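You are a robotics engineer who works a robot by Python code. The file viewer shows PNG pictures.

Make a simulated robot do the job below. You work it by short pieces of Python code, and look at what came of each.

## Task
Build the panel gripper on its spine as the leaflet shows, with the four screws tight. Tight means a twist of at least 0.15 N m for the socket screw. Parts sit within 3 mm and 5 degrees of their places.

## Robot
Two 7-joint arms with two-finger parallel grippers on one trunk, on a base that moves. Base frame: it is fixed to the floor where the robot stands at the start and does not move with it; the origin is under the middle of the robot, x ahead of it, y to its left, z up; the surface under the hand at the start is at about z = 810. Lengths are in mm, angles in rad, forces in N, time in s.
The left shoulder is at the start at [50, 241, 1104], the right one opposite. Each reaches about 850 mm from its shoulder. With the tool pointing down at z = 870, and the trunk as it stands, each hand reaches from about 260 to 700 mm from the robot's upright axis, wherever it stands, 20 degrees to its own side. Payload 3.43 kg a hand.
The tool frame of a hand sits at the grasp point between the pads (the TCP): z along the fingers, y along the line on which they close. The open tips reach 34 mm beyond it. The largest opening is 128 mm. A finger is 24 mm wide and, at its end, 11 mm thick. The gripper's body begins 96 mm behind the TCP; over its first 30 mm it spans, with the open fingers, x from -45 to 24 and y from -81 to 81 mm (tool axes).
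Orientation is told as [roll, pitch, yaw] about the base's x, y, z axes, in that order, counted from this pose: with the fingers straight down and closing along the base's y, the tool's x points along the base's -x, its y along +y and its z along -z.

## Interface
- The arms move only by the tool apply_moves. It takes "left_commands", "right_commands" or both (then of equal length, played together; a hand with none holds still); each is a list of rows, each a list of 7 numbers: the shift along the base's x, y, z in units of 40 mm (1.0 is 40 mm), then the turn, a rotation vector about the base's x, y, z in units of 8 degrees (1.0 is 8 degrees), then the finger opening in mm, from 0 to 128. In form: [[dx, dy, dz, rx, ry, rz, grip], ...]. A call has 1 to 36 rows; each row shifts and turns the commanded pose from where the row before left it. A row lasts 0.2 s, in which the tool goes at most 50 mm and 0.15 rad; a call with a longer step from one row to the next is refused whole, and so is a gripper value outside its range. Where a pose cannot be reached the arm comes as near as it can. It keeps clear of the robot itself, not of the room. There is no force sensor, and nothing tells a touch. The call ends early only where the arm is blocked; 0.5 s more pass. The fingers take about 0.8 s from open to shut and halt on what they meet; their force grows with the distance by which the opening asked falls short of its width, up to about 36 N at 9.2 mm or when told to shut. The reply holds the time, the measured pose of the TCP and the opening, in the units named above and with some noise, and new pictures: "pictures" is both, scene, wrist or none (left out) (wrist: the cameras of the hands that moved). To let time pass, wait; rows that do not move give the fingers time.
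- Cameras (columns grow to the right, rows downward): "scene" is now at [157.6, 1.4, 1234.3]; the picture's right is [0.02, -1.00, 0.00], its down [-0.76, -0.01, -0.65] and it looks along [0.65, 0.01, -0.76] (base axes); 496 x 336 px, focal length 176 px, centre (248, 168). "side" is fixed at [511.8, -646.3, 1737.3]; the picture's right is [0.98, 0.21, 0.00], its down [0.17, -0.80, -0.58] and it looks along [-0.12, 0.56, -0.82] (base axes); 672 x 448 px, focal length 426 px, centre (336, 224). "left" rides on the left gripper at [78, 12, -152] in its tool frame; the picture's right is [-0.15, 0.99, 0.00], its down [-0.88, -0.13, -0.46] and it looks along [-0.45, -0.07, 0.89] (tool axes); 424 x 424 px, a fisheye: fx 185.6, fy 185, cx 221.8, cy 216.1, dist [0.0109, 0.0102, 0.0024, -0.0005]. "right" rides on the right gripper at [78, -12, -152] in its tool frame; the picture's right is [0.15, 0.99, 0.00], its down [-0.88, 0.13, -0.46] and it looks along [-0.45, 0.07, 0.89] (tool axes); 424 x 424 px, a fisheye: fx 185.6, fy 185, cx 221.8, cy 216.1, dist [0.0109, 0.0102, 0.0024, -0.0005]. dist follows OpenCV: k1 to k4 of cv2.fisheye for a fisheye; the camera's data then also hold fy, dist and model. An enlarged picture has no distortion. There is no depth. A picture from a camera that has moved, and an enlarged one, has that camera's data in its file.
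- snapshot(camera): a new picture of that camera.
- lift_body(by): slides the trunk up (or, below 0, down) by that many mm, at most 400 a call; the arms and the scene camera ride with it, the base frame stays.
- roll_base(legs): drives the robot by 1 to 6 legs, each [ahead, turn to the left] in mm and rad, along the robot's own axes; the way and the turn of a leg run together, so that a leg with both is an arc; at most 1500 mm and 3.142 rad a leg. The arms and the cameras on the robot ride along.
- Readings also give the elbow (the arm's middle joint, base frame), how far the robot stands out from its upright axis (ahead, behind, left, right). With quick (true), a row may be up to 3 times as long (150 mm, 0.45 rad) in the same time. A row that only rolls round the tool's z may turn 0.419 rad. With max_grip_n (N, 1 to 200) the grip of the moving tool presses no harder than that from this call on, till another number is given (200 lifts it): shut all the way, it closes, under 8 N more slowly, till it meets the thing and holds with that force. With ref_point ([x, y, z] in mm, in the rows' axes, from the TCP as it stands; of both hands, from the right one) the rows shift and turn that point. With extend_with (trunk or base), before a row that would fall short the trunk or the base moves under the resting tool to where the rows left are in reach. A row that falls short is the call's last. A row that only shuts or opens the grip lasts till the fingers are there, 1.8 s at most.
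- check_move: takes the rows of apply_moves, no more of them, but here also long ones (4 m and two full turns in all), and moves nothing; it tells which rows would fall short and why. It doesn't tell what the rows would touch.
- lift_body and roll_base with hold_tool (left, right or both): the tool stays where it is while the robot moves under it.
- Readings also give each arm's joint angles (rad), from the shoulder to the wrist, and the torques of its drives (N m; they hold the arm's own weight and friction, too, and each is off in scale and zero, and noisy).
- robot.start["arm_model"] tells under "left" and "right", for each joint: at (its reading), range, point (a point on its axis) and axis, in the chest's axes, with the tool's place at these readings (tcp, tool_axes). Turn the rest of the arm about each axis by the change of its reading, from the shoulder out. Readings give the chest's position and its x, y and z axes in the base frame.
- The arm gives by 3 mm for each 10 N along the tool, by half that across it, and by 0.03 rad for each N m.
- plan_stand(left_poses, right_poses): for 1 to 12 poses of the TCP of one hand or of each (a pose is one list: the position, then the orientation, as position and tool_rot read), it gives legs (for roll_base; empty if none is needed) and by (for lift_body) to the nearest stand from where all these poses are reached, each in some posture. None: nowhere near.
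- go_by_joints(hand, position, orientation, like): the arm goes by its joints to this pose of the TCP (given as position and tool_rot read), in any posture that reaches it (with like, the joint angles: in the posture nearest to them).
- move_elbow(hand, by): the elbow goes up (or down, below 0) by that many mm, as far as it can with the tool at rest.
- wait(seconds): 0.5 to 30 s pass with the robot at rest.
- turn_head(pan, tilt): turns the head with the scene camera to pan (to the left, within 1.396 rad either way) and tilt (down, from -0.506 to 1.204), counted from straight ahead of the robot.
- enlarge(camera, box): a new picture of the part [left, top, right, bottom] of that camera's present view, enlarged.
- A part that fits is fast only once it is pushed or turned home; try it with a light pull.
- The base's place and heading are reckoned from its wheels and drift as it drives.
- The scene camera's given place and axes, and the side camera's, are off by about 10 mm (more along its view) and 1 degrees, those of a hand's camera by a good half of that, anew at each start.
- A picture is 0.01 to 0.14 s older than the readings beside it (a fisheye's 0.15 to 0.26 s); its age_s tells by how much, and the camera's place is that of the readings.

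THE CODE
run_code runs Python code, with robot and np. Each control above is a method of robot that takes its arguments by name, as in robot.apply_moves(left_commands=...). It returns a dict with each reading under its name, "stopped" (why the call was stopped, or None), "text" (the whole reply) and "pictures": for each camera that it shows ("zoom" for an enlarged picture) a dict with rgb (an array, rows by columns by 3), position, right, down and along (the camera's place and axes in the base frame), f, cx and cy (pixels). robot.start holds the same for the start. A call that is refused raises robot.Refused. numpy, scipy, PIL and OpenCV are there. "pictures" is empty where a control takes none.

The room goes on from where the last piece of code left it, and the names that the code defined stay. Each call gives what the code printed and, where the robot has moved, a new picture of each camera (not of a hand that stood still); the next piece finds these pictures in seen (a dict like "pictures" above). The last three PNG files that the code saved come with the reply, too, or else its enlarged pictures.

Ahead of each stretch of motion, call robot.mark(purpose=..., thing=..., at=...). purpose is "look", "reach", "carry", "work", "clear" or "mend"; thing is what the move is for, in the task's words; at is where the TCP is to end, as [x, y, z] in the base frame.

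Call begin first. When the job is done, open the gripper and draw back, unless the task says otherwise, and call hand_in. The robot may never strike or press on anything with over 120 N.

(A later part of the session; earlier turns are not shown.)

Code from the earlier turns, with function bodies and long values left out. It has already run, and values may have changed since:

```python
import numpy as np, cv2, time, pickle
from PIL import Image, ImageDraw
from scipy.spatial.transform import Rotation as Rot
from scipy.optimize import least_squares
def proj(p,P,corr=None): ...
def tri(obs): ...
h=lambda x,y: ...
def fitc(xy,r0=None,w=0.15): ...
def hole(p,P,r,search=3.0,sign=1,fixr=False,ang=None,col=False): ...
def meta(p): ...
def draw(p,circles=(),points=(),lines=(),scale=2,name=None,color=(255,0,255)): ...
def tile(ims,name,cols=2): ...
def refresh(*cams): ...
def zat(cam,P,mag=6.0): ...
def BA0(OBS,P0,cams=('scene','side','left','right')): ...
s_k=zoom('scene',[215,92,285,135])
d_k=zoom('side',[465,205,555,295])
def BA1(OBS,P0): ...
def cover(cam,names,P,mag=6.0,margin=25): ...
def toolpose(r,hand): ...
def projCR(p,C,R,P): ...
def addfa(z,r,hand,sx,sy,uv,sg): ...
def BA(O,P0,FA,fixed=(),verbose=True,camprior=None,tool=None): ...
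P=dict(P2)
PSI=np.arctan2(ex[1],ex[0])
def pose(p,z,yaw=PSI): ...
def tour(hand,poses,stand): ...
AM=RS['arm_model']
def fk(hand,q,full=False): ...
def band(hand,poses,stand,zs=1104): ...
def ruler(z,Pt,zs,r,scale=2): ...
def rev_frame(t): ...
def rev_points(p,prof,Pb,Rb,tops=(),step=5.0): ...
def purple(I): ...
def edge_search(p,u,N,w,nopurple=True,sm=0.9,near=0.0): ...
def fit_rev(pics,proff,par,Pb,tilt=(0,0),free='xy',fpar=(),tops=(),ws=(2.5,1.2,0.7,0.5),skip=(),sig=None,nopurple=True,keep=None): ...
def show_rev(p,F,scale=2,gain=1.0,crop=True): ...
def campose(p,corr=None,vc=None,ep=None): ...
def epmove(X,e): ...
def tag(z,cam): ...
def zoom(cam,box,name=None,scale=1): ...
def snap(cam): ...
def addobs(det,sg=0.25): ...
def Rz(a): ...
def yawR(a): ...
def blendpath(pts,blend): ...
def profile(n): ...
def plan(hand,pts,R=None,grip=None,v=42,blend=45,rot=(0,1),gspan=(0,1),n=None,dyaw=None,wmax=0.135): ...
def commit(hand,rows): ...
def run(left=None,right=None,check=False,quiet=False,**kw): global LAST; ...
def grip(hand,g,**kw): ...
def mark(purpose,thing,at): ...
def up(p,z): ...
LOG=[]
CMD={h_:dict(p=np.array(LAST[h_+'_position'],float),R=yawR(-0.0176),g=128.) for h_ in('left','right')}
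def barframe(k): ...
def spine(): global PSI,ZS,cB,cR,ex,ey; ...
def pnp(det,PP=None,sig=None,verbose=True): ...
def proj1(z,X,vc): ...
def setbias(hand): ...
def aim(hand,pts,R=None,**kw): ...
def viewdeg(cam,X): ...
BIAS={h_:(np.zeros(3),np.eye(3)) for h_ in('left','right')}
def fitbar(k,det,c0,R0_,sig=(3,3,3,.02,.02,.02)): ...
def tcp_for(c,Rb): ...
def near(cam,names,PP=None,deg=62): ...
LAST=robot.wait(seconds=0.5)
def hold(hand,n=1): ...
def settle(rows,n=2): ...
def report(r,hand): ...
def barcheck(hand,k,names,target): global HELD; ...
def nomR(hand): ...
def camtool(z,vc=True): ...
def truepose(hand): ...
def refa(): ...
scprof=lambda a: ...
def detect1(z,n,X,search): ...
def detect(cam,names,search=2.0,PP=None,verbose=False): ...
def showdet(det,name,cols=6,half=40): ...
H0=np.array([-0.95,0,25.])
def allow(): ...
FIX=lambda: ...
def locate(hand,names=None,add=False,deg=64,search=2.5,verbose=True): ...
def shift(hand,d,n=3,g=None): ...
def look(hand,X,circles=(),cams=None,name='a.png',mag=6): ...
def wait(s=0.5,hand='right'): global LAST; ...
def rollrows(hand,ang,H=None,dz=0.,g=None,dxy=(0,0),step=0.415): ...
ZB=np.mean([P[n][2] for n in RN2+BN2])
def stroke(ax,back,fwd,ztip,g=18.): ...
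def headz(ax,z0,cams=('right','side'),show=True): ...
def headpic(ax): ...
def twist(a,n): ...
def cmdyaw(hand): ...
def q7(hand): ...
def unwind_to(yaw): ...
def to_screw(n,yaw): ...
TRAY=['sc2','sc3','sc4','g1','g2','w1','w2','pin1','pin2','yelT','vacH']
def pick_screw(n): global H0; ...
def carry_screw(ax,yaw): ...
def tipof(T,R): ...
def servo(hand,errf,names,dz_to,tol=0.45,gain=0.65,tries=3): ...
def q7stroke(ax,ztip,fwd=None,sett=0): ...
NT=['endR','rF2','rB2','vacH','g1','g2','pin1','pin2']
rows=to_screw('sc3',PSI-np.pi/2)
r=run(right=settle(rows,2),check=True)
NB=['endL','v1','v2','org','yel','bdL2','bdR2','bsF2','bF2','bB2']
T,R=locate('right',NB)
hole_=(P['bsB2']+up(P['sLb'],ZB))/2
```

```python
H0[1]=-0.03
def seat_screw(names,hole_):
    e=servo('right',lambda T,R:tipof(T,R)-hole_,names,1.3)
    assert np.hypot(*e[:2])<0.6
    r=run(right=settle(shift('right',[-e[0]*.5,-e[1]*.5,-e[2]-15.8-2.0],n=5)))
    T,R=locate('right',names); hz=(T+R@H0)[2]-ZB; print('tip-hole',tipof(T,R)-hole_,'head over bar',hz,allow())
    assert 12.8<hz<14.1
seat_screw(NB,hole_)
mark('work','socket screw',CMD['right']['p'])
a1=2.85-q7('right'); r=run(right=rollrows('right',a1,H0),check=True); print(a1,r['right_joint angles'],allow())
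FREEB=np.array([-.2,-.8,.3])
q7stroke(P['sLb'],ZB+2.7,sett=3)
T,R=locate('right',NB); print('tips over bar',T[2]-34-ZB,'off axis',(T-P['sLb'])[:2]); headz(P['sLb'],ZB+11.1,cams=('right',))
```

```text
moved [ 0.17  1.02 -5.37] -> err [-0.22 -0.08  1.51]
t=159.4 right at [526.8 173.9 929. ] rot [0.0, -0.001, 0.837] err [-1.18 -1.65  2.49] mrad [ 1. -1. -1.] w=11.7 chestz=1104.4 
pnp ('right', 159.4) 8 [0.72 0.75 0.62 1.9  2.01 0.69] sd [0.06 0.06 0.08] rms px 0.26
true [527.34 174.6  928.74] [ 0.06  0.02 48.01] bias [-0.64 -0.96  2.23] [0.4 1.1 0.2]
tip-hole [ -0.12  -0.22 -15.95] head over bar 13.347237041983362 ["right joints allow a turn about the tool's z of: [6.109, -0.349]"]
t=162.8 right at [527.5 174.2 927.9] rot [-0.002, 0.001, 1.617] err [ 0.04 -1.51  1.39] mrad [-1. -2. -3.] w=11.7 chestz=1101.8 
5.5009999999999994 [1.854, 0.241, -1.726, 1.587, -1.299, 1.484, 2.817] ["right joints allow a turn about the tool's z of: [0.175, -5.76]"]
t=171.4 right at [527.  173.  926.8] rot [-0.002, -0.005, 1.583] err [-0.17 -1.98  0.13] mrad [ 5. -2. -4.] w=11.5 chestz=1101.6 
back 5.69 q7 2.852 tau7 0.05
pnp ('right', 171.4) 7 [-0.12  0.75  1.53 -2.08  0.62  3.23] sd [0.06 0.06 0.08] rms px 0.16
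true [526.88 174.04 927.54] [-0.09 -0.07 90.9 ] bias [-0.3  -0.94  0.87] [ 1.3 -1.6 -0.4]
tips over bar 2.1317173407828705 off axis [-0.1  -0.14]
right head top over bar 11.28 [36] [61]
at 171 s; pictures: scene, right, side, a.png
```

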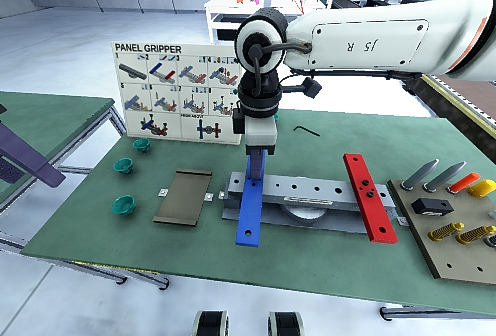

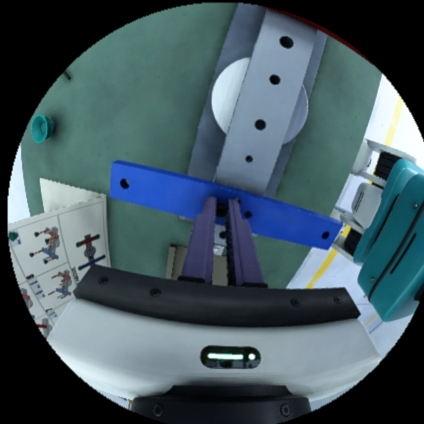

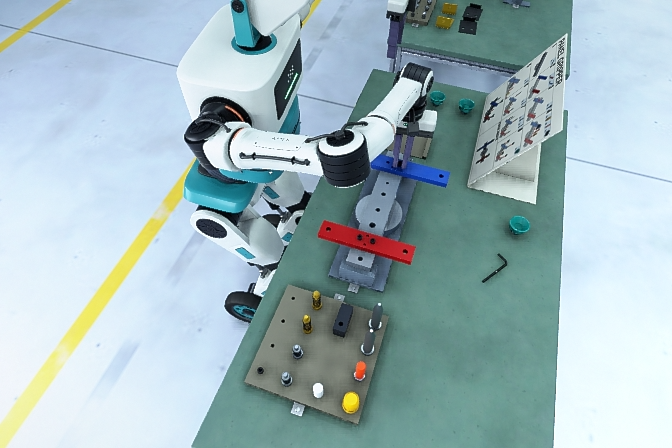

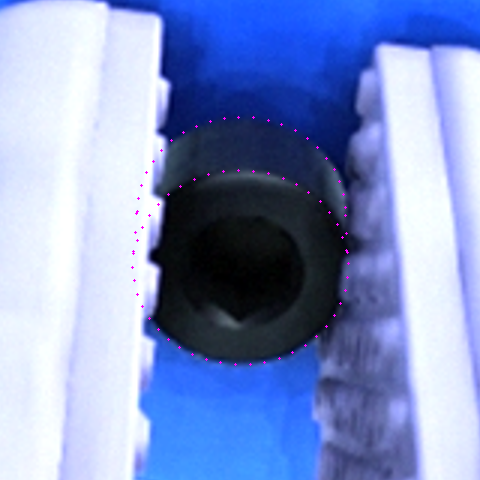

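```python
FREEB=np.array([-.3,-.9,.5])
q7stroke(P['sLb'],ZB+2.7,fwd=5.76); q7stroke(P['sLb'],ZB+2.7,fwd=5.76); q7stroke(P['sLb'],ZB+2.4,fwd=5.76,sett=3)
T,R=locate('right',NB); print('tips over bar',T[2]-34-ZB,'off axis',(T-P['sLb'])[:2]); headz(P['sLb'],ZB+7.8,cams=('right',))
```

```text
t=179.6 right at [527.8 171.8 928.4] rot [-0.002, 0.003, 1.543] err [ 0.53 -3.28  1.94] mrad [-3. -2. -6.] w=11.6 chestz=1101.7 
back 5.72 q7 2.894 tau7 0.02
t=187.7 right at [526.8 172.8 927.8] rot [-0.004, -0.002, 1.543] err [-0.47 -2.28  1.34] mrad [  2.  -4. -10.] w=11.4 chestz=1101.9 
back 5.76 q7 2.897 tau7 0.04
t=196.0 right at [526.8 172.8 927.8] rot [-0.003, -0.007, 1.553] err [-0.47 -2.28  1.64] mrad [ 7. -3. -7.] w=11.9 chestz=1104.3 
back 5.77 q7 2.887 tau7 0.05
pnp ('right', 196.0) 7 [-0.47  0.46 -0.63  0.98  0.53  3.05] sd [0.06 0.06 0.08] rms px 0.16
true [526.83 173.48 927.22] [-0.19 -0.22 89.16] bias [-0.45 -1.59  1.06] [ 3.7 -3.4 -3.8]
tips over bar 1.810891197780279 off axis [-0.15 -0.69]
right head top over bar 7.94 [44] [55]
at 196 s; pictures: scene, side, a.png
```

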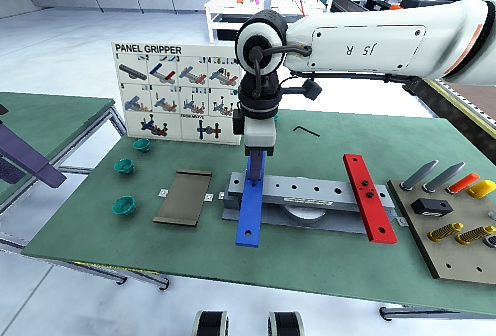

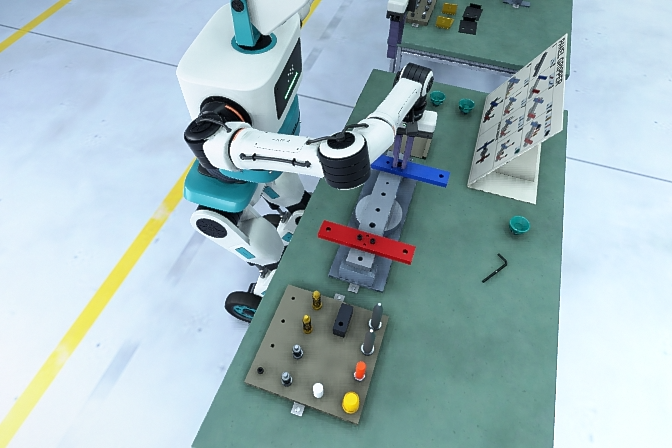

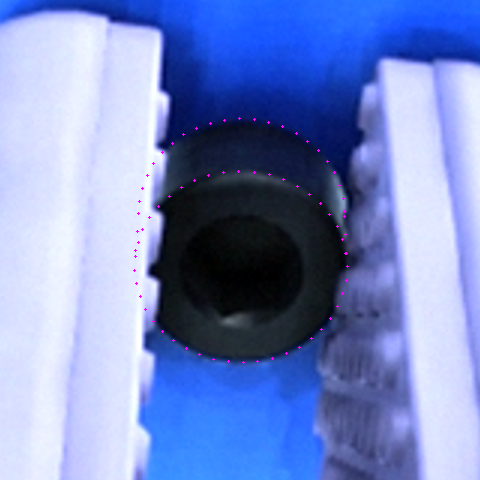

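```python
mark('clear','socket screw',CMD['right']['p']+[0,0,30])
r=grip('right',18)
FREEB=np.array([-1.2,-.5,0.5])
rows=to_screw('sc4',PSI-np.pi/2); print(len(rows))
r=run(right=settle(rows,2),check=True); print(r['right_joint angles'])
T,R=locate('right',TRAY); print(R.T@(P['sc4']-T))
refresh('scene','side')
headz(P['sLb'],ZB+7.8,cams=('scene','side'))
for cam in('scene','side'):
    det,cv=detect(cam,['bF2','bB2','bdL2','bdR2','bsF2','endL','endR','v1','org'],verbose=True)
```

```text
t=196.8 right at [525.7 172.9 926.8] rot [0.001, 0.001, 1.56] err [-1.57 -2.18  0.64] mrad [-1.  1.  0.] w=17.6 chestz=1104.3 
26
t=202.7 right at [ 314.  -414.   874.5] rot [0.003, -0.003, -1.692] err [-2.5  -4.97  1.76] mrad [-3. -3. -2.] w=25.7 chestz=1104.1 
[1.473, 1.981, -1.492, 1.815, -1.539, 1.55, -1.632]
pnp ('right', 202.7) 6 [ 0.43  0.03  1.07 -0.74  1.23  1.55] sd [0.06 0.08 0.15] rms px 0.15
true [ 314.49 -412.88  874.38] [  0.04  -0.14 -96.93] bias [-2.01 -3.85  1.65] [-2.5 -0.3 -2.1]
[ 3.53  0.37 45.14]
scene head top over bar 8.23 [32] [33]
side head top over bar 7.46 [26] [30]
scene endL [ 0.28 -0.1 ] 6.09 72 11.15 True
scene bdL2 [ 0.34 -0.11] 3.43 66 8.67 True
scene bsF2 [ 0.28 -0.08] 4.72 72 8.67 True
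scene bdR2 [ 0.25 -0.1 ] 3.45 67 8.25 True
scene v1 [ 0.13 -0.13] 4.11 72 12.6 True
scene bF2 [0.26 0.22] 6.36 72 7.71 True
scene bB2 [ 0.25 -0.53] 6.26 72 7.17 True
scene org [-0.09 -0.12] 6.1 72 12.83 True
scene endR [-0.37 -0.13] 6.1 72 11.55 True
side bF2 [0.2 0.1] 6.2 72 5.68 True
side endL [ 0.15 -0.3 ] 6.09 72 6.81 True
side bdL2 [ 0.18 -0.27] 3.33 72 6.25 True
side bsF2 [ 0.15 -0.19] 4.63 72 6.02 True
side bdR2 [ 0.13 -0.21] 3.34 72 6.38 True
side v1 [-0.  -0.2] 4.07 72 8.81 True
side bB2 [ 0.17 -0.61] 6.24 71 6.78 True
side org [-0.23 -0.2 ] 6.06 72 9.49 True
side endR [-0.52 -0.17] 6.09 72 9.55 True
at 203 s; pictures: scene, right, side, a.png
```

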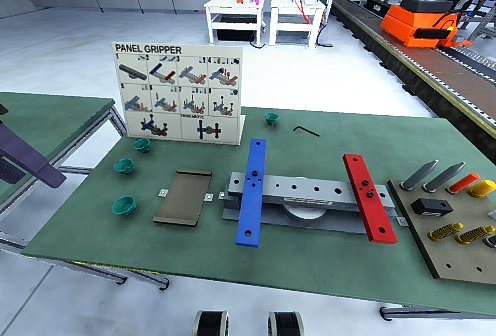

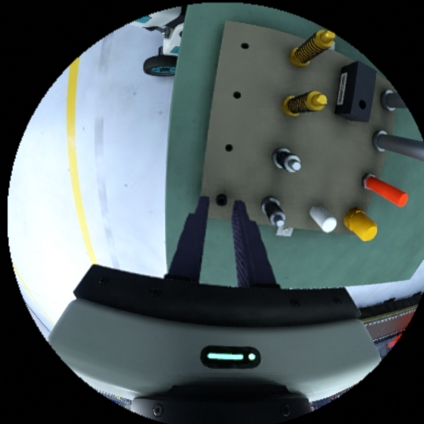

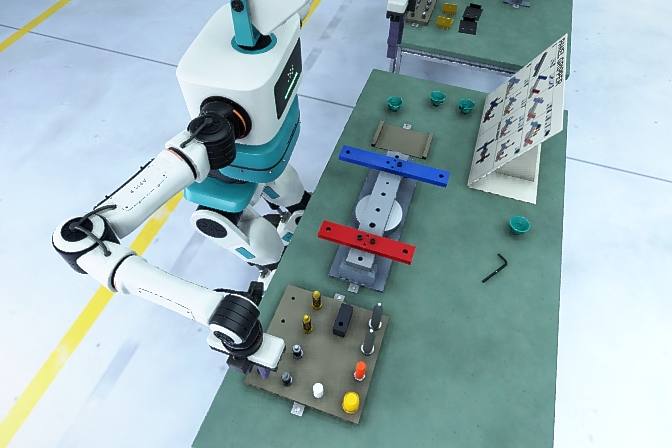

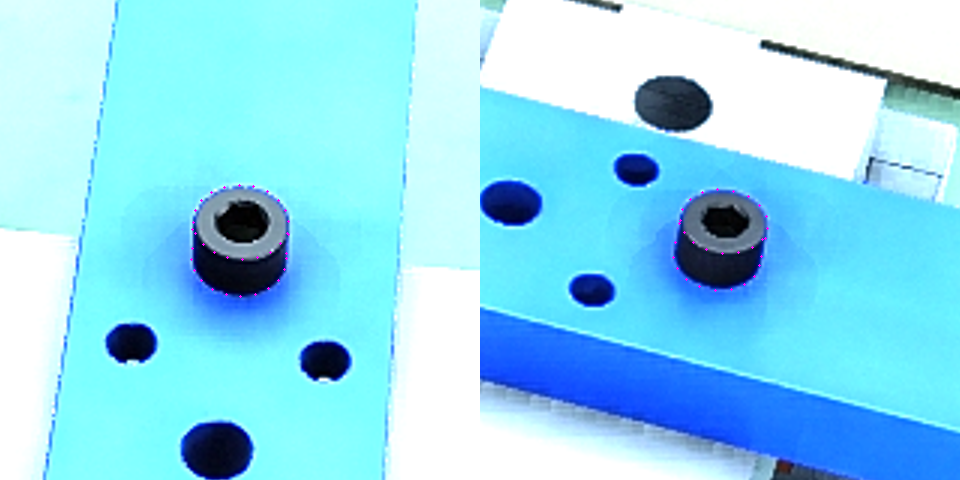

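```python
im=pick_screw('sc4'); H0[1]=0
FREEB=np.array([-.3,-.9,0.])
carry_screw(P['sLf'],np.radians(52))
NB=['endL','v1','v2','org','yel','bdL2','bdR2','bF2','bB2']
T,R=locate('right',NB); hole_=(P['bsF2']+up(P['sLf'],ZB))/2; print('tip-hole',tipof(T,R)-hole_)
refresh('scene'); look('right',tipof(T,R),[(T+R@H0,6.45),(tipof(T,R),3.3),(P['bsF2'],4.65)])
```

```text
t=204.3 right at [ 315.6 -409.   853.9] rot [0.003, -0.003, -1.692] err [-1.47 -2.32  1.31] mrad [-3. -3. -2.] w=12.0 chestz=1104.1 
pnp ('right', 204.3) 5 [-0.8   0.83  0.63 -0.23 -0.79 -1.21] sd [0.07 0.06 0.14] rms px 0.14
true [ 315.78 -409.    853.66] [  0.13  -0.11 -96.95] bias [-1.29 -2.32  1.07] [-2.2 -2.  -2.5]
in hand [-0.53  0.1  24.42] [29] [52] [ 0.56 -0.07  0.  ]
25
t=210.0 right at [496.1 176.4 953.2] rot [0.0, 0.0, 0.906] err [ 0.91 -2.05  1.57] mrad [-0. -0. -2.] w=12.0 chestz=1103.0 
[1.695, 0.258, -1.442, 1.682, -1.431, 1.717, -2.623] ["right joints allow a turn about the tool's z of: [6.283, -0.349]"]
pnp ('right', 210.0) 7 [-0.36  0.83  0.94 -0.67  0.63  0.41] sd [0.08 0.09 0.1 ] rms px 0.14
true [496.   177.   953.18] [ 0.04  0.16 52.01] bias [ 0.81 -1.45  1.54] [-1.8  2.2  0.1]
tip-hole [ 1.03 -0.8   8.04]
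at 210 s; pictures: scene, right, side, a.png
```

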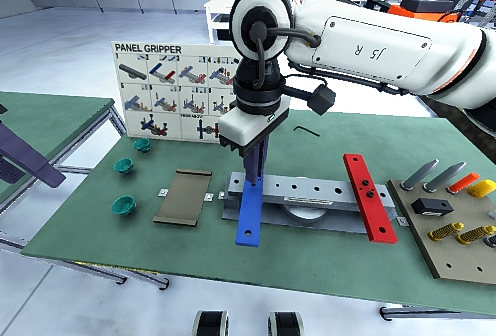

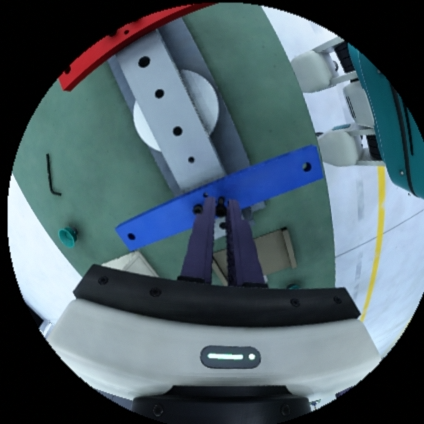

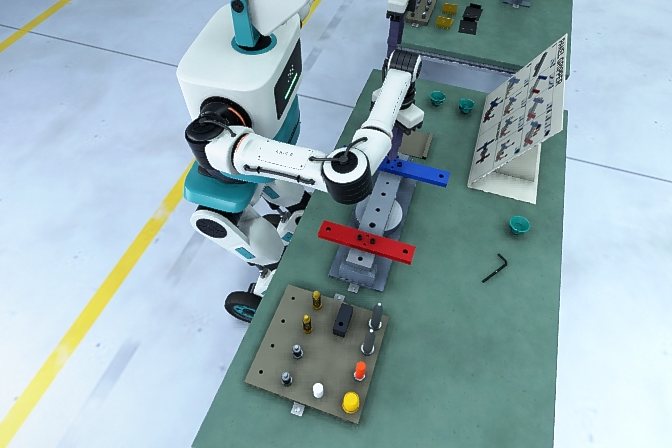

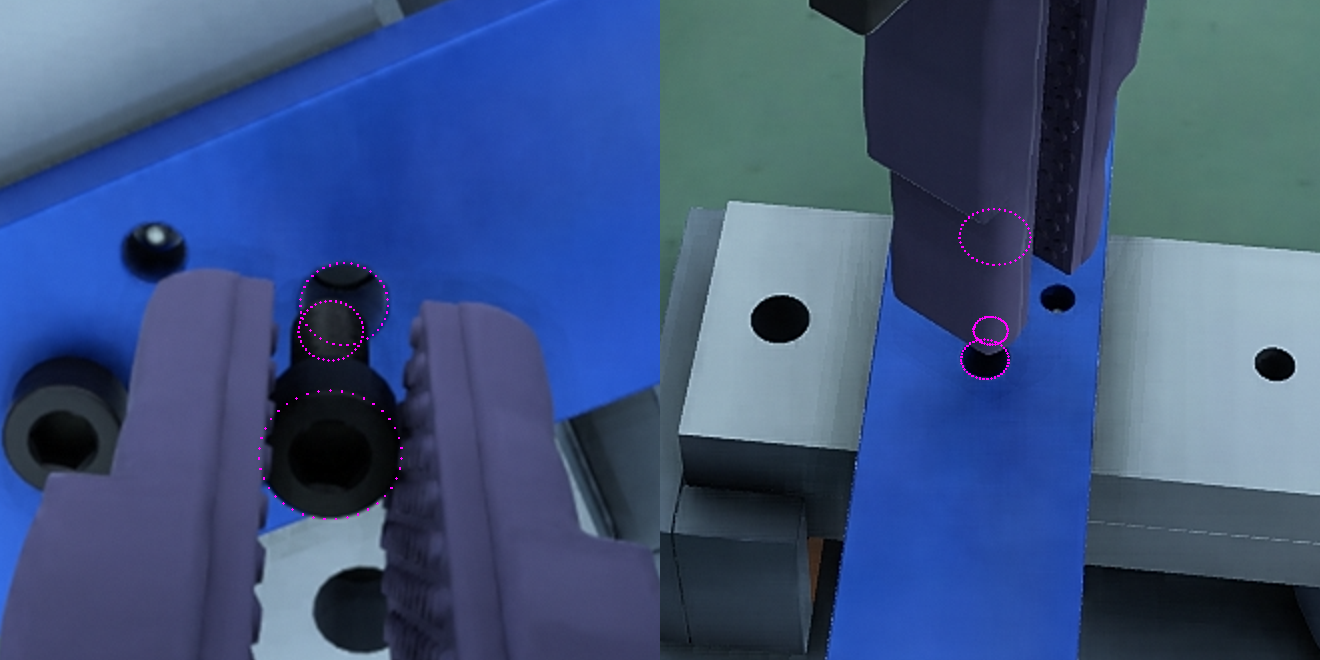

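```python
seat_screw(NB,hole_)
mark('work','socket screw',CMD['right']['p'])
a1=2.89-q7('right'); r=run(right=rollrows('right',a1,H0),check=True); print(a1,r['right_joint angles'],allow())
FREEB=np.array([-.3,-1.0,.6])
q7stroke(P['sLf'],ZB+2.7,fwd=5.76,sett=3)
T,R=locate('right',NB); print('tips over bar',T[2]-34-ZB,'off axis',(T-P['sLf'])[:2]); headz(P['sLf'],ZB+11.1,cams=('right',))
```

```text
moved [-0.67  0.52 -6.74] -> err [-0.45 -0.11  0.5 ]
moved [ 0.29  0.07 -0.2 ] -> err [-0.64  0.08  0.76]
moved [ 0.42 -0.05 -0.26] -> err [-0.57  0.16  0.51]
t=213.8 right at [495.3 176.7 929.5] rot [-0.001, 0.001, 0.905] err [-0.22 -2.2   3.38] mrad [-1. -0. -3.] w=12.0 chestz=1103.1 
pnp ('right', 213.8) 6 [-0.42 -0.28  0.4   0.11  1.15  1.69] sd [0.07 0.07 0.09] rms px 0.07
true [494.81 177.48 929.27] [ 0.04  0.19 51.87] bias [-0.71 -1.42  3.15] [-2.1  2.6 -2.3]
tip-hole [ -0.19  -0.33 -15.86] head over bar 13.439168773039455 ["right joints allow a turn about the tool's z of: [6.283, -0.349]"]
t=217.2 right at [495.  175.9 927.4] rot [0.002, 0.001, 1.68] err [-0.91 -2.89  1.28] mrad [-1.  2. -8.] w=12.0 chestz=1102.1 
5.503 [1.895, 0.255, -1.747, 1.703, -1.267, 1.445, 2.845] ["right joints allow a turn about the tool's z of: [0.175, -5.76]"]
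t=225.6 right at [495.8 176.3 927.4] rot [-0.002, -0.001, 1.635] err [ 0.28 -2.67  1.04] mrad [ 1. -2. -8.] w=11.5 chestz=1104.8 
back 5.71 q7 2.901 tau7 0.04
pnp ('right', 225.6) 7 [-0.88  0.2  -0.13  0.78  0.67  1.94] sd [0.06 0.06 0.08] rms px 0.21
true [495.11 177.83 927.1 ] [-0.09  0.12 93.74] bias [-0.41 -1.14  0.74] [-1.9 -1.7 -6.8]
tips over bar 1.6930687373870796 off axis [-0.11 -0.14]
right head top over bar 11.3 [38] [46]
at 226 s; pictures: scene, right, side, a.png
```

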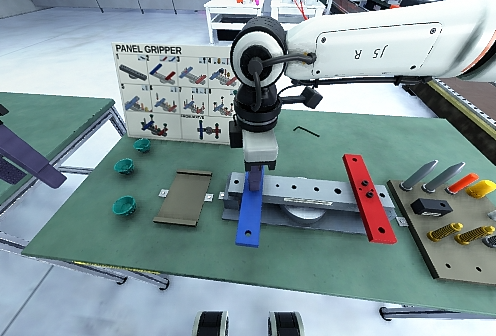

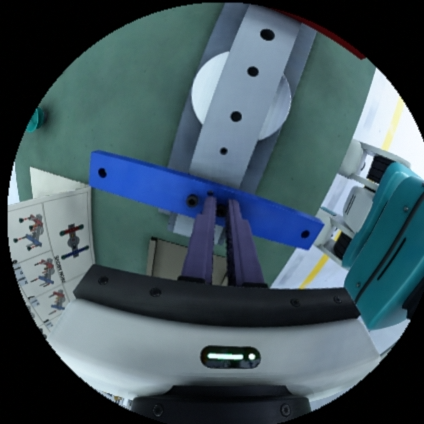

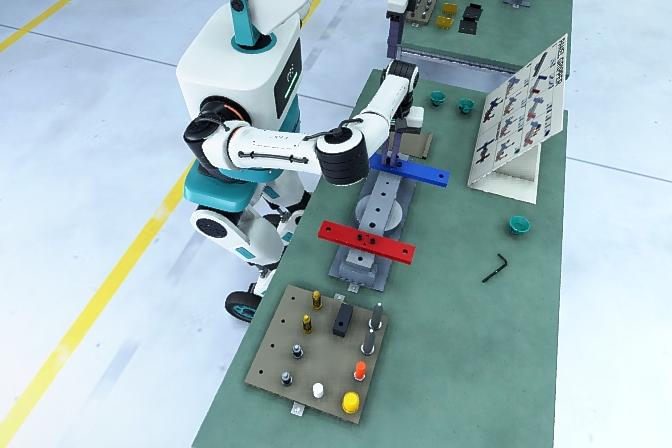

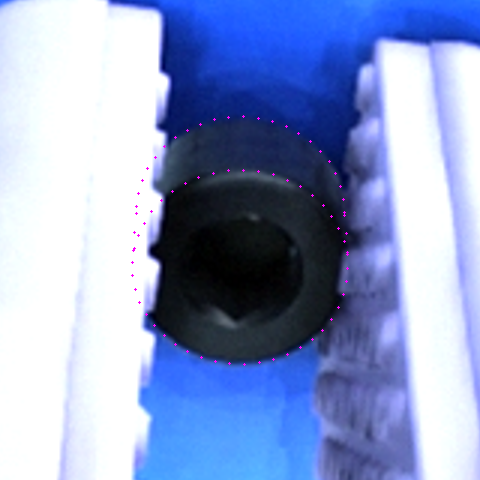

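```python
q7stroke(P['sLf'],ZB+2.7,fwd=5.76); q7stroke(P['sLf'],ZB+2.7,fwd=5.76); q7stroke(P['sLf'],ZB+2.4,fwd=5.76,sett=3)
T,R=locate('right',NB); print('tips over bar',T[2]-34-ZB,'off axis',(T-P['sLf'])[:2]); headz(P['sLf'],ZB+7.8,cams=('right',),show=False)
refresh('scene','side')
kc=np.array([815,-40,803.])
KZ=[zat('scene',kc,6),zat('side',kc,6)]
s_k['epoch']=0; d_k['epoch']=0
for nm,a,b in[('short end',h(486,395),h(553,490)),('long end',h(794,473),h(402,765)),('bend',h(556,353),h(637,583))]: print(nm,tri([(s_k,a),(d_k,b)]))
tile([draw(KZ[0],scale=2),draw(KZ[1],scale=1.5)],'a.png')
```

```text
t=233.7 right at [495.9 176.  927.6] rot [0.001, -0.003, 1.64] err [ 0.38 -2.97  1.24] mrad [  3.   1. -14.] w=11.8 chestz=1102.9 
back 5.77 q7 2.89 tau7 0.04
t=241.5 right at [494.5 176.6 927.4] rot [0.0, 0.005, 1.647] err [-1.02 -2.37  1.04] mrad [-5. -0. -7.] w=11.2 chestz=1104.9 
back 5.76 q7 2.89 tau7 0.06
t=249.8 right at [495.4 175.4 927.2] rot [0.002, 0.001, 1.64] err [-0.12 -3.57  1.14] mrad [ -1.   2. -14.] w=11.5 chestz=1103.1 
back 5.76 q7 2.89 tau7 0.04
pnp ('right', 249.8) 7 [-0.26  0.71  0.09  2.77  0.36  7.48] sd [0.06 0.06 0.08] rms px 0.31
true [495.32 177.22 927.34] [ 0.17  0.04 94.33] bias [-0.2  -1.75  1.27] [-0.9  2.9 -7.5]
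tips over bar 1.925203847167495 off axis [ 0.1  -0.75]
right head top over bar 7.99 [40] [56]
short end (array([814.6 ,   6.82, 803.04]), array([0.13, 0.13]))
long end (array([777.74, -82.15, 802.95]), array([0.21, 0.21]))
bend (array([836.42, -14.97, 802.36]), array([1.34, 1.34]))
at 250 s; pictures: scene, side
```

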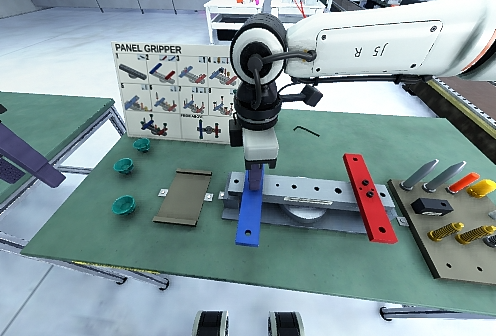

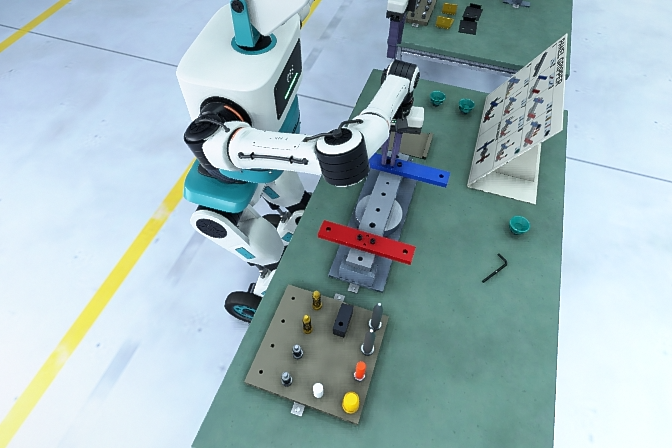

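```python
lib7=r'''
def poly_points(p,pieces,Pb,Rb,step=5.0,extra=()):
    C,R=campose(p); U=[projCR(p,C,R,Pb+V@Rb.T) for V in pieces]; hi=[cv2.convexHull(u.astype(np.float32),returnPoints=False).ravel() for u in U]
    hulls=[u[i].astype(np.float32) for u,i in zip(U,hi)]; H,W=p['rgb'].shape[:2]; out=[]
    ed=[(k,i[j],i[(j+1)%len(i)],False) for k,i in enumerate(hi) for j in range(len(i))]+[(k,a,b,True) for k,a,b in extra]
    for k,a,b,force in ed:
        A,B_=U[k][a],U[k][b]; L=np.linalg.norm(B_-A)
        if L<3: continue
        N=np.array([B_[1]-A[1],A[0]-B_[0]])/L
        if (A-U[k].mean(0))@N<0: N=-N
        n=max(1,int(L/step))
        for s in (np.arange(n)+.5)/n:
            X=pieces[k][a]*(1-s)+pieces[k][b]*s; u=projCR(p,C,R,Pb+Rb@X)
            if not(4<u[0]<W-4 and 4<u[1]<H-4): continue
            q=u+N*0.6
            if force or all(cv2.pointPolygonTest(hh,(float(q[0]),float(q[1])),False)<0 for hh in hulls): out.append((k,a,b,s,u,N))
    return [np.array(v) for v in zip(*out)] if out else None
def fit_poly(pics,pf,par,Pb,Rb,sig,psig=None,ws=(2.5,1.2,0.7,0.5),nopurple=True,extra=(),keep=None,axes=None,piv=None):
    """sig: prior widths of shift (3) and turn (3), along `axes`; 0 holds fast"""
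    A=np.eye(3) if axes is None else axes; par=np.array(par,float); sg=np.r_[sig,np.zeros(len(par)) if psig is None else psig].astype(float); fi=np.where(sg>0)[0]; x=np.zeros(len(fi)); pv=Pb if piv is None else piv
    def un(x):
        v=np.zeros(len(sg)); v[fi]=x*sg[fi]; D=Rot.from_rotvec(A@v[3:6]).as_matrix(); return pv+D@(Pb-pv)+A@v[:3],D@Rb,par+v[6:]
    for w in ws:
        E=[]; P_,R_,pa=un(x)
        for p in pics:
            o=poly_points(p,pf(pa),P_,R_,extra=extra)
            if o is None: continue
            k,a,b,s,u,N=o; C,R=campose(p); pxmm=p['f']/((P_-C)@R[:,2]); te,gm,ok=edge_search(p,u,N,max(w*pxmm,1.8),nopurple,near=0.7)
            if keep is not None: pcs=pf(pa); ok&=keep(p,np.array([pcs[kk][aa]*(1-ss)+pcs[kk][bb]*ss for kk,aa,bb,ss in zip(k,a,b,s)]),u)
            E.append((p,C,R,k[ok],a[ok],b[ok],s[ok][:,None],(u+te[:,None]*N)[ok],N[ok]))
        def res(x,split=False):
            P_,R_,pa=un(x); V=np.array(pf(pa)); r=[]
            for p,C,R,k,a,b,s,e,N in E: r.append(((projCR(p,C,R,P_+(V[k,a]*(1-s)+V[k,b]*s)@R_.T)-e)*N).sum(1))
            return r if split else np.concatenate(r+[x*1.2])
        s_=least_squares(res,x,loss='cauchy',f_scale=max(0.5,w*1.2)); x=s_.x
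    r=res(x,True); P_,R_,pa=un(x); sd=np.zeros(len(sg)); sd[fi]=np.sqrt(np.diag(np.linalg.inv(s_.jac.T@s_.jac+1e-9*np.eye(len(x)))))*sg[fi]
    return dict(P=P_,R=R_,par=pa,pieces=pf(pa),n=[int((abs(v)<0.8).sum()) for v in r],N=[len(v) for v in r],rms=[round(float(np.median(abs(v))*1.48),2) if len(v) else None for v in r],extra=extra,sd=sd,E=E)
def show_poly(p,F,scale=2,gain=1.0,half=330,at=None):
    z=dict(p); z['rgb']=np.clip(p['rgb']*gain,0,255).astype(np.uint8); im=draw(z,scale=scale); d=ImageDraw.Draw(im)
    o=poly_points(p,F['pieces'],F['P'],F['R'],extra=F.get('extra',()))
    if o is not None:
        for u in o[4]*scale: d.ellipse([u[0]-.8,u[1]-.8,u[0]+.8,u[1]+.8],fill=(255,0,255))
    c=proj(p,at)*scale if at is not None else ((o[4].max(0)+o[4].min(0))/2*scale if o is not None else np.array(im.size)/2)
    c=np.clip(c,half,np.maximum(half,np.array(im.size)-half))
    return im.crop([int(c[0]-half),int(c[1]-half),int(c[0]+half),int(c[1]+half)])
def keypieces(a):
    """key frame: origin where the legs' axes cross, x along the short leg, y along the long leg, z = x cross y"""
    Ll,Ls,rb,R=a; th=np.radians(np.arange(6)*60.); cs,sn=R*np.cos(th),R*np.sin(th)
    def ring(c,o): return np.array(c)+cs[:,None]*np.array(o)+sn[:,None]*np.array([0,0,1.])
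    rings=[ring([0,Ll,0],[-1,0,0])]+[ring([rb-rb*np.cos(t),rb-rb*np.sin(t),0],[-np.cos(t),-np.sin(t),0]) for t in np.linspace(0,np.pi/2,6)]+[ring([Ls,0,0],[0,-1,0])]
    return [np.vstack([rings[i],rings[i+1]]) for i in range(len(rings)-1)]
'''
open('lib7.py','w').write(lib7); exec(lib7)
a=np.radians(139.5); K0=np.array([838.5,-13.5,803]); 
F=fit_poly(KZ,keypieces,[91.5,31.5,8,3.46],K0,Rz(a),sig=[4,4,2,0,0,.05],psig=[3,3,3,.2],nopurple=False,ws=(3,2,1.2,.7,.5))
print(F['P'],np.degrees(np.arctan2(F['R'][1,0],F['R'][0,0])),F['par'],F['n'],F['N'],F['rms'],F['sd'])
KEY0=F; tile([show_poly(z,F,3,1.3) for z in KZ],'a.png')
```

```text
[839.13 -14.44 802.55] 137.78632043452706 [91.56 32.51  9.7   3.39] [74, 94] [75, 104] [0.18, 0.1] [0.12 0.15 0.1  0.   0.   0.   0.31 0.31 0.52 0.04]
at 250 s; pictures: a.png
```

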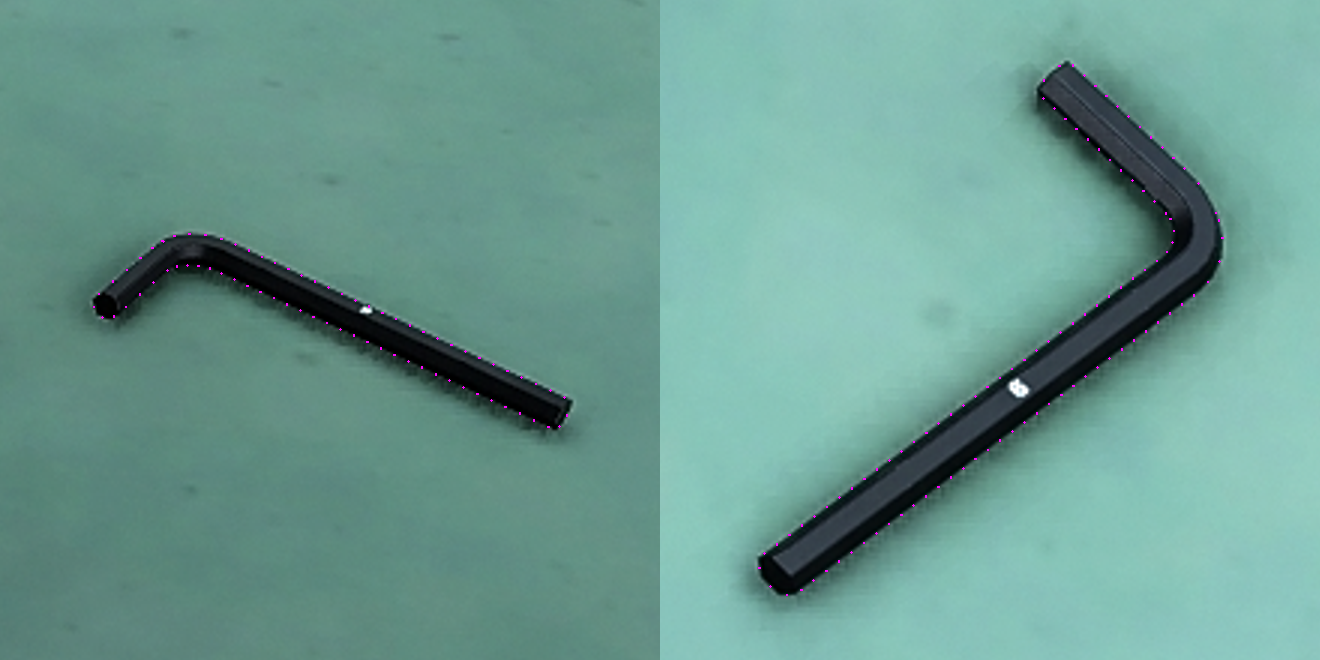

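```python
KP=KEY0['par']; KLS=KP[1]
def Rtool_key_right(th,flip=False):
    z=np.array([0,-np.sin(th),-np.cos(th)]); x=np.array([0,np.cos(th),-np.sin(th)])
    corner=np.array([0,66,-2.95+0.1]); T=corner-11.6*x-33.9*z
    if flip: x=-x
    return T,np.array([x,np.cross(z,x),z]).T
def Ltool_key(th=np.radians(20)):
    z=np.array([np.cos(th),np.sin(th),0]); x=np.array([np.sin(th),-np.cos(th),0])
    return np.array([8,13,0.])-34*z,np.array([x,np.cross(z,x),z]).T
def keydown(phi):
    x=np.array([0,0,-1.]); y=np.array([np.cos(phi),np.sin(phi),0]); return np.array([x,y,np.cross(x,y)]).T
def compose(K,KR,TR_): return K+KR@TR_[0],KR@TR_[1]
def longrows(hand,poses,g=20):
    c=CMD[hand]; p,R=c['p'],c['R']; rows=[]
    for q in poses:
        if len(q)==3: rv=q[2]; Rn=Rot.from_rotvec(rv).as_matrix()@R
        else: Rn=q[1]; rv=Rot.from_matrix(Rn@R.T).as_rotvec()
        rows.append([*map(float,(q[0]-p)/40),*map(float,np.degrees(rv)/8),g]); p,R=q[0],Rn
    return rows
def ik(hand,T,R,q0,chest=None,elbow_w=0.0):
    ch=np.array(LAST['chest position']) if chest is None else chest; A=np.array(LAST['chest axes']).T; rg=np.array(AM[hand]['range'])
    def f(q):
        t,r=fk(hand,q); return np.r_[(ch+A@t-T),200*Rot.from_matrix(A@r@R.T).as_rotvec(),0.3*(q-q0)]
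    s=least_squares(f,np.clip(q0,rg[:,0]+.01,rg[:,1]-.01),bounds=(rg[:,0],rg[:,1])); return s.x,np.linalg.norm(s.fun[:6])
def follow(hand,poses,q):
    c=CMD[hand]; p,R=c['p'],c['R']; out=[]
    for ps in poses:
        rv=ps[2] if len(ps)==3 else Rot.from_matrix(ps[1]@R.T).as_rotvec(); worst=0
        for t in np.linspace(0,1,9)[1:]:
            q,e=ik(hand,p+(ps[0]-p)*t,Rot.from_rotvec(rv*t).as_matrix()@R,q); worst=max(worst,e)
        p,R=ps[0],Rot.from_rotvec(rv).as_matrix()@R; print('  ',q,round(worst,1))
for flip in(False,True):
    Tg,Rg=compose(KEY0['P'],KEY0['R'],Rtool_key_right(np.radians(30),flip))
    for phi in(-60,):
        Th,Rh=compose(np.array([560,110,1030.]),keydown(np.radians(phi)),Rtool_key_right(np.radians(30),flip))
        ps=[(CMD['right']['p']+[0,0,60],CMD['right']['R']),(Tg+[0,0,100],Rg),(Tg,Rg),(Tg+[-30,0,120],Rg),(Th,Rh)]
        print(flip,phi,Tg,Th,np.degrees(Rot.from_matrix(Rg@CMD['right']['R'].T).as_rotvec()),np.degrees(Rot.from_matrix(Rh@Rg.T).as_rotvec())); follow('right',ps,np.array(LAST['right_joint angles']))
        print(robot.check_move(right_commands=longrows('right',ps))['text'])
```

```text
False -60 [790.15 -68.43 834.85] [ 568.47   30.71 1030.  ] [ 29.21  -9.9  -45.86] [-10.11 -94.51  56.01]
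   [ 1.96  0.25 -1.65  1.64 -1.19  1.56  2.85] 0.0
   [ 1.64  0.49 -1.6   0.66 -1.2   1.22  2.41] 0.0
   [ 1.47  0.47 -1.6   0.63 -1.19  1.07  2.33] 0.0
   [ 1.69  0.63 -1.61  0.94 -1.23  1.21  2.55] 0.0
   [ 0.44  1.17 -0.5   2.06 -0.64  0.44  0.34] 0.0
every row is in reach
True -60 [790.15 -68.43 834.85] [ 568.47   30.71 1030.  ] [-12.13 -35.78 129.32] [-10.11 -94.51  56.01]
   [ 1.96  0.25 -1.65  1.64 -1.19  1.56  2.85] 0.0
   [ 1.6   0.49 -1.48  0.66 -1.3   1.25 -0.72] 0.0
   [ 1.43  0.47 -1.48  0.63 -1.3   1.1  -0.8 ] 0.0
   [ 1.63  0.63 -1.49  0.94 -1.32  1.25 -0.57] 0.0
   [ 0.4   1.14 -0.44  2.06 -0.71  0.47 -2.74] 0.0
every row is in reach
at 250 s; pictures: scene, side
```

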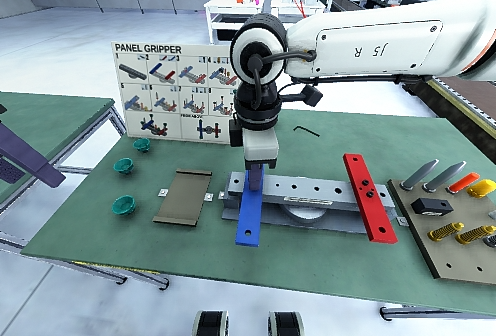

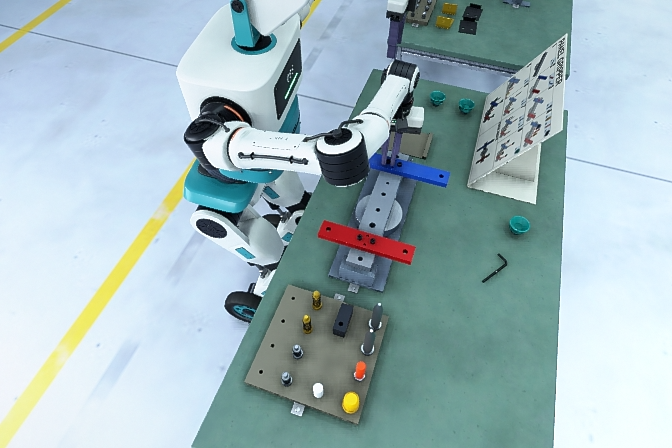

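```python
mark('clear','socket screw',CMD['right']['p']+[0,0,30])
r=grip('right',18)
RK=Rtool_key_right(np.radians(30)); Tg,Rg=compose(KEY0['P'],KEY0['R'],RK)
BIAS['right']=(np.array([-.8,-.5,.5]),np.eye(3))
mark('reach','hex key',Tg)
rows=aim('right',[up(CMD['right']['p'],975),Tg+[-60,20,125],Tg+[0,0,60],Tg+[0,0,20]],R=Rg,grip=22,blend=[30,60,20],rot=(.08,.85),gspan=(.3,1),v=36); print(len(rows))
r=run(right=settle(rows,3),check=True); print(r['right_joint angles'],r['right_elbow'])
refresh('right','scene','side')
kz=zat('right',KEY0['P']+KEY0['R']@[8,45,0],4.5)
F=fit_poly([kz],keypieces,KP,KEY0['P'],KEY0['R'],sig=[4,4,4,0,0,.03],ws=(4,2.5,1.2,.7,.5)); print(F['P']-KEY0['P'],F['n'],F['N'],F['rms'],F['sd'])
T,R=truepose('right'); print('tool by camera',T-Tg,Rot.from_matrix(R@Rg.T).as_rotvec()*1000)
pad=lambda T,R,w:[(T+R@[x,y*w/2,33.9],T+R@[x,y*w/2,15]) for x in(-11.6,11.6) for y in(-1,1)]+[(T+R@[-11.6,y*w/2,33.9],T+R@[11.6,y*w/2,33.9]) for y in(-1,1)]
w=LAST['right_width']+1.2
tile([show_poly(kz,F,2,1.3,half=420),draw(zat('side',Tg,6),lines=pad(T,R,w),scale=1.6),draw(zat('scene',Tg,6),lines=pad(T,R,w),scale=2)],'a.png',2)
```

```text
t=250.7 right at [496.8 176.7 926.9] rot [0.001, 0.001, 1.647] err [ 1.28 -2.27  0.84] mrad [-1.  1. -7.] w=17.8 chestz=1103.0 
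17
t=254.8 right at [791.5 -71.1 853.1] rot [0.001, -0.522, 0.829] err [ 0.55 -3.17 -1.25] mrad [-1.  2. -5.] w=21.9 chestz=1103.1 
[1.496, 0.483, -1.576, 0.644, -1.215, 1.105, 2.353] [410.4, -181.6, 1083.0]
[ 1.31  0.46 -0.4 ] [92] [110] [0.51] [0.33 0.38 0.39 0.   0.   0.   0.   0.   0.   0.  ]
tool by camera [ 1.79 -1.58 19.56] [-1.9   2.41 -4.27]
at 255 s; pictures: scene, right, side
```

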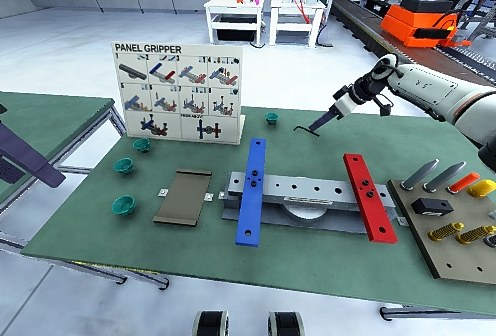

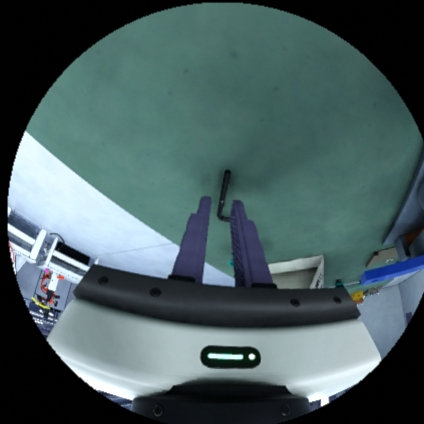

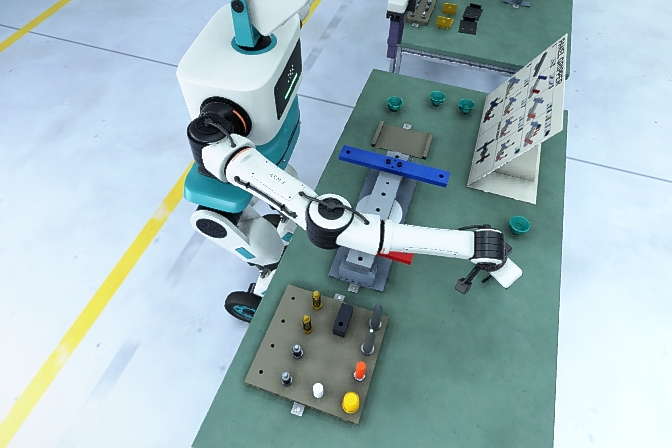

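```python
FK_=F
tile([show_poly(kz,F,2,1.3,half=420),draw(zat('scene',Tg,6),lines=pad(T-(F['P']-KEY0['P']),R,w),scale=2)],'a.png',2)
```

```text
at 255 s; pictures: a.png
```

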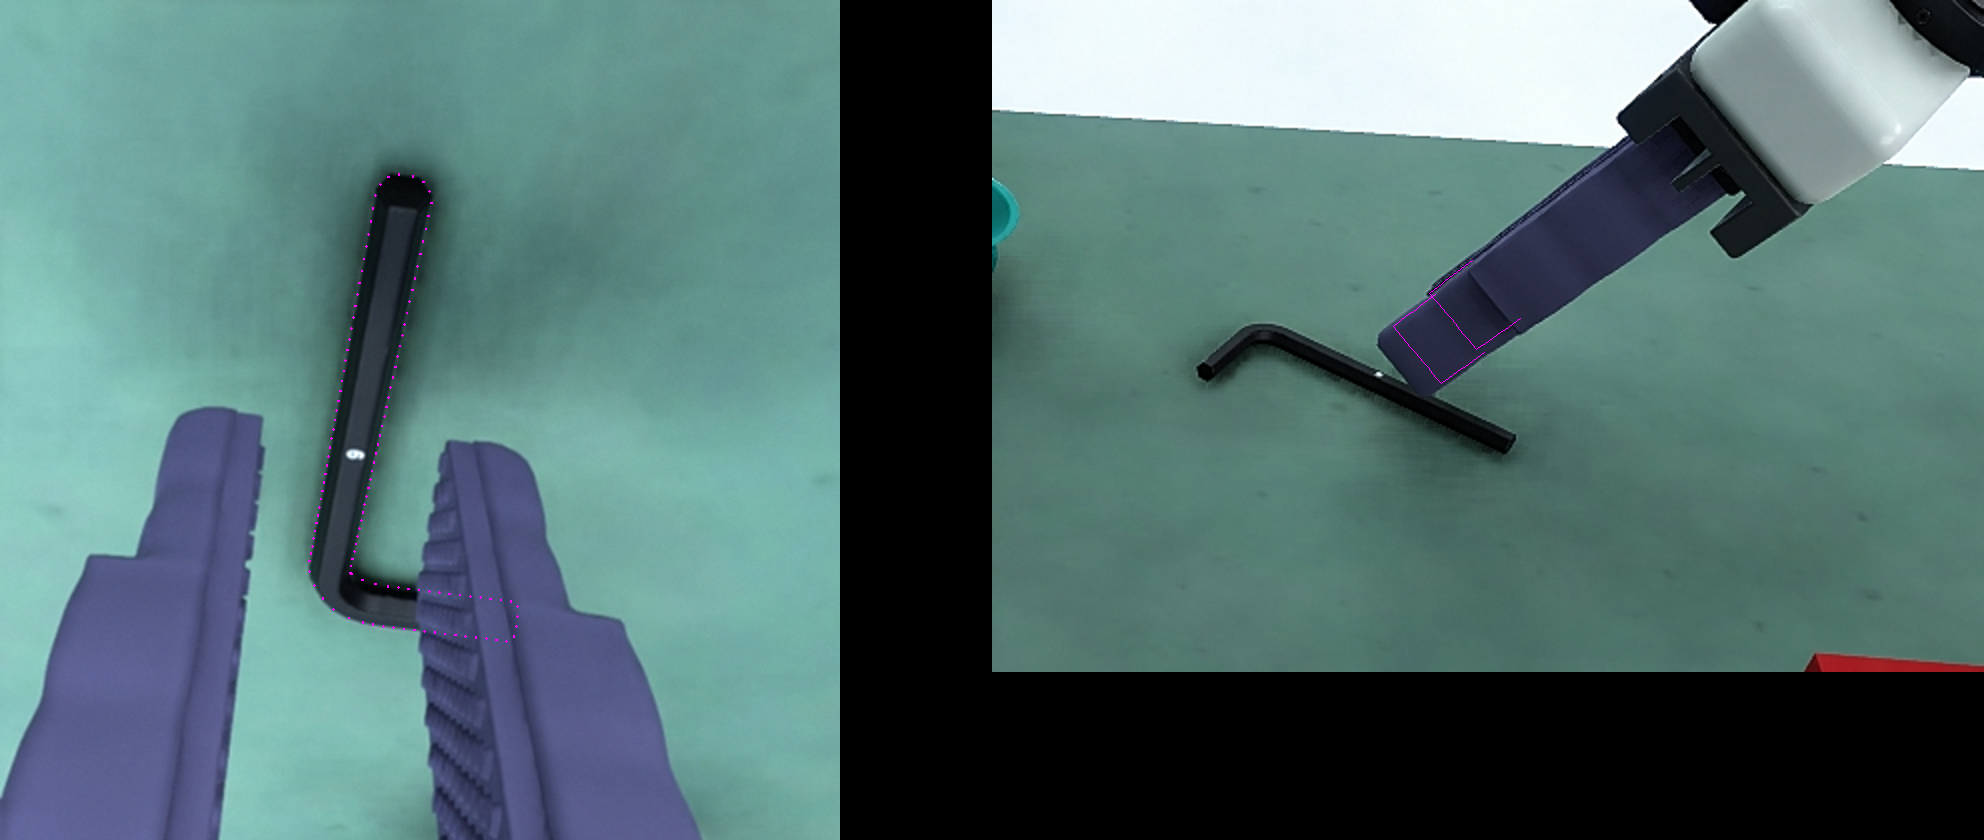

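```python
d=KEY0['R'][:,0]*1.2+[0,0,-20.6]
r=run(right=settle(shift('right',d,n=4,g=15.),2)); print(r['right_joint torques'])
def keyrel(hand,K,KR,sig,ws=(3,1.5,.8,.5),at=(8,45,0),mag=4.5,**kw):
    refresh(hand); z=zat(hand,K+KR@np.array(at,float),mag); F=fit_poly([z],keypieces,KP,K,KR,sig=sig,ws=ws,**kw); T,R=truepose(hand)
    print('key fit',F['n'],F['N'],F['rms'],'sd',F['sd'][:3],np.degrees(F['sd'][3:6])); return z,F,T,R
z,F,T,R=keyrel('right',KEY0['P'],KEY0['R'],[3,3,3,0,0,.02])
print('corner in key frame',F['R'].T@(T+R@[11.6,0,33.9]-F['P']),'shift',F['P']-KEY0['P'])
show_poly(z,F,2,1.3,half=420).save('a.png')
```

```text
t=256.1 right at [790.5 -70.5 835.2] rot [0.0, -0.522, 0.829] err [ 0.44 -3.37  1.45] mrad [-1.  1. -5.] w=14.9 chestz=1103.1 
[20.34, -0.23, 2.86, 0.31, 0.49, -0.31, 0.09]
key fit [78] [98] [0.59] sd [0.34 0.38 0.35] [0.   0.   0.11]
corner in key frame [-1.05 67.69 -1.56] shift [ 0.75 -0.01 -1.21]
at 256 s; pictures: scene, right, side, a.png
```

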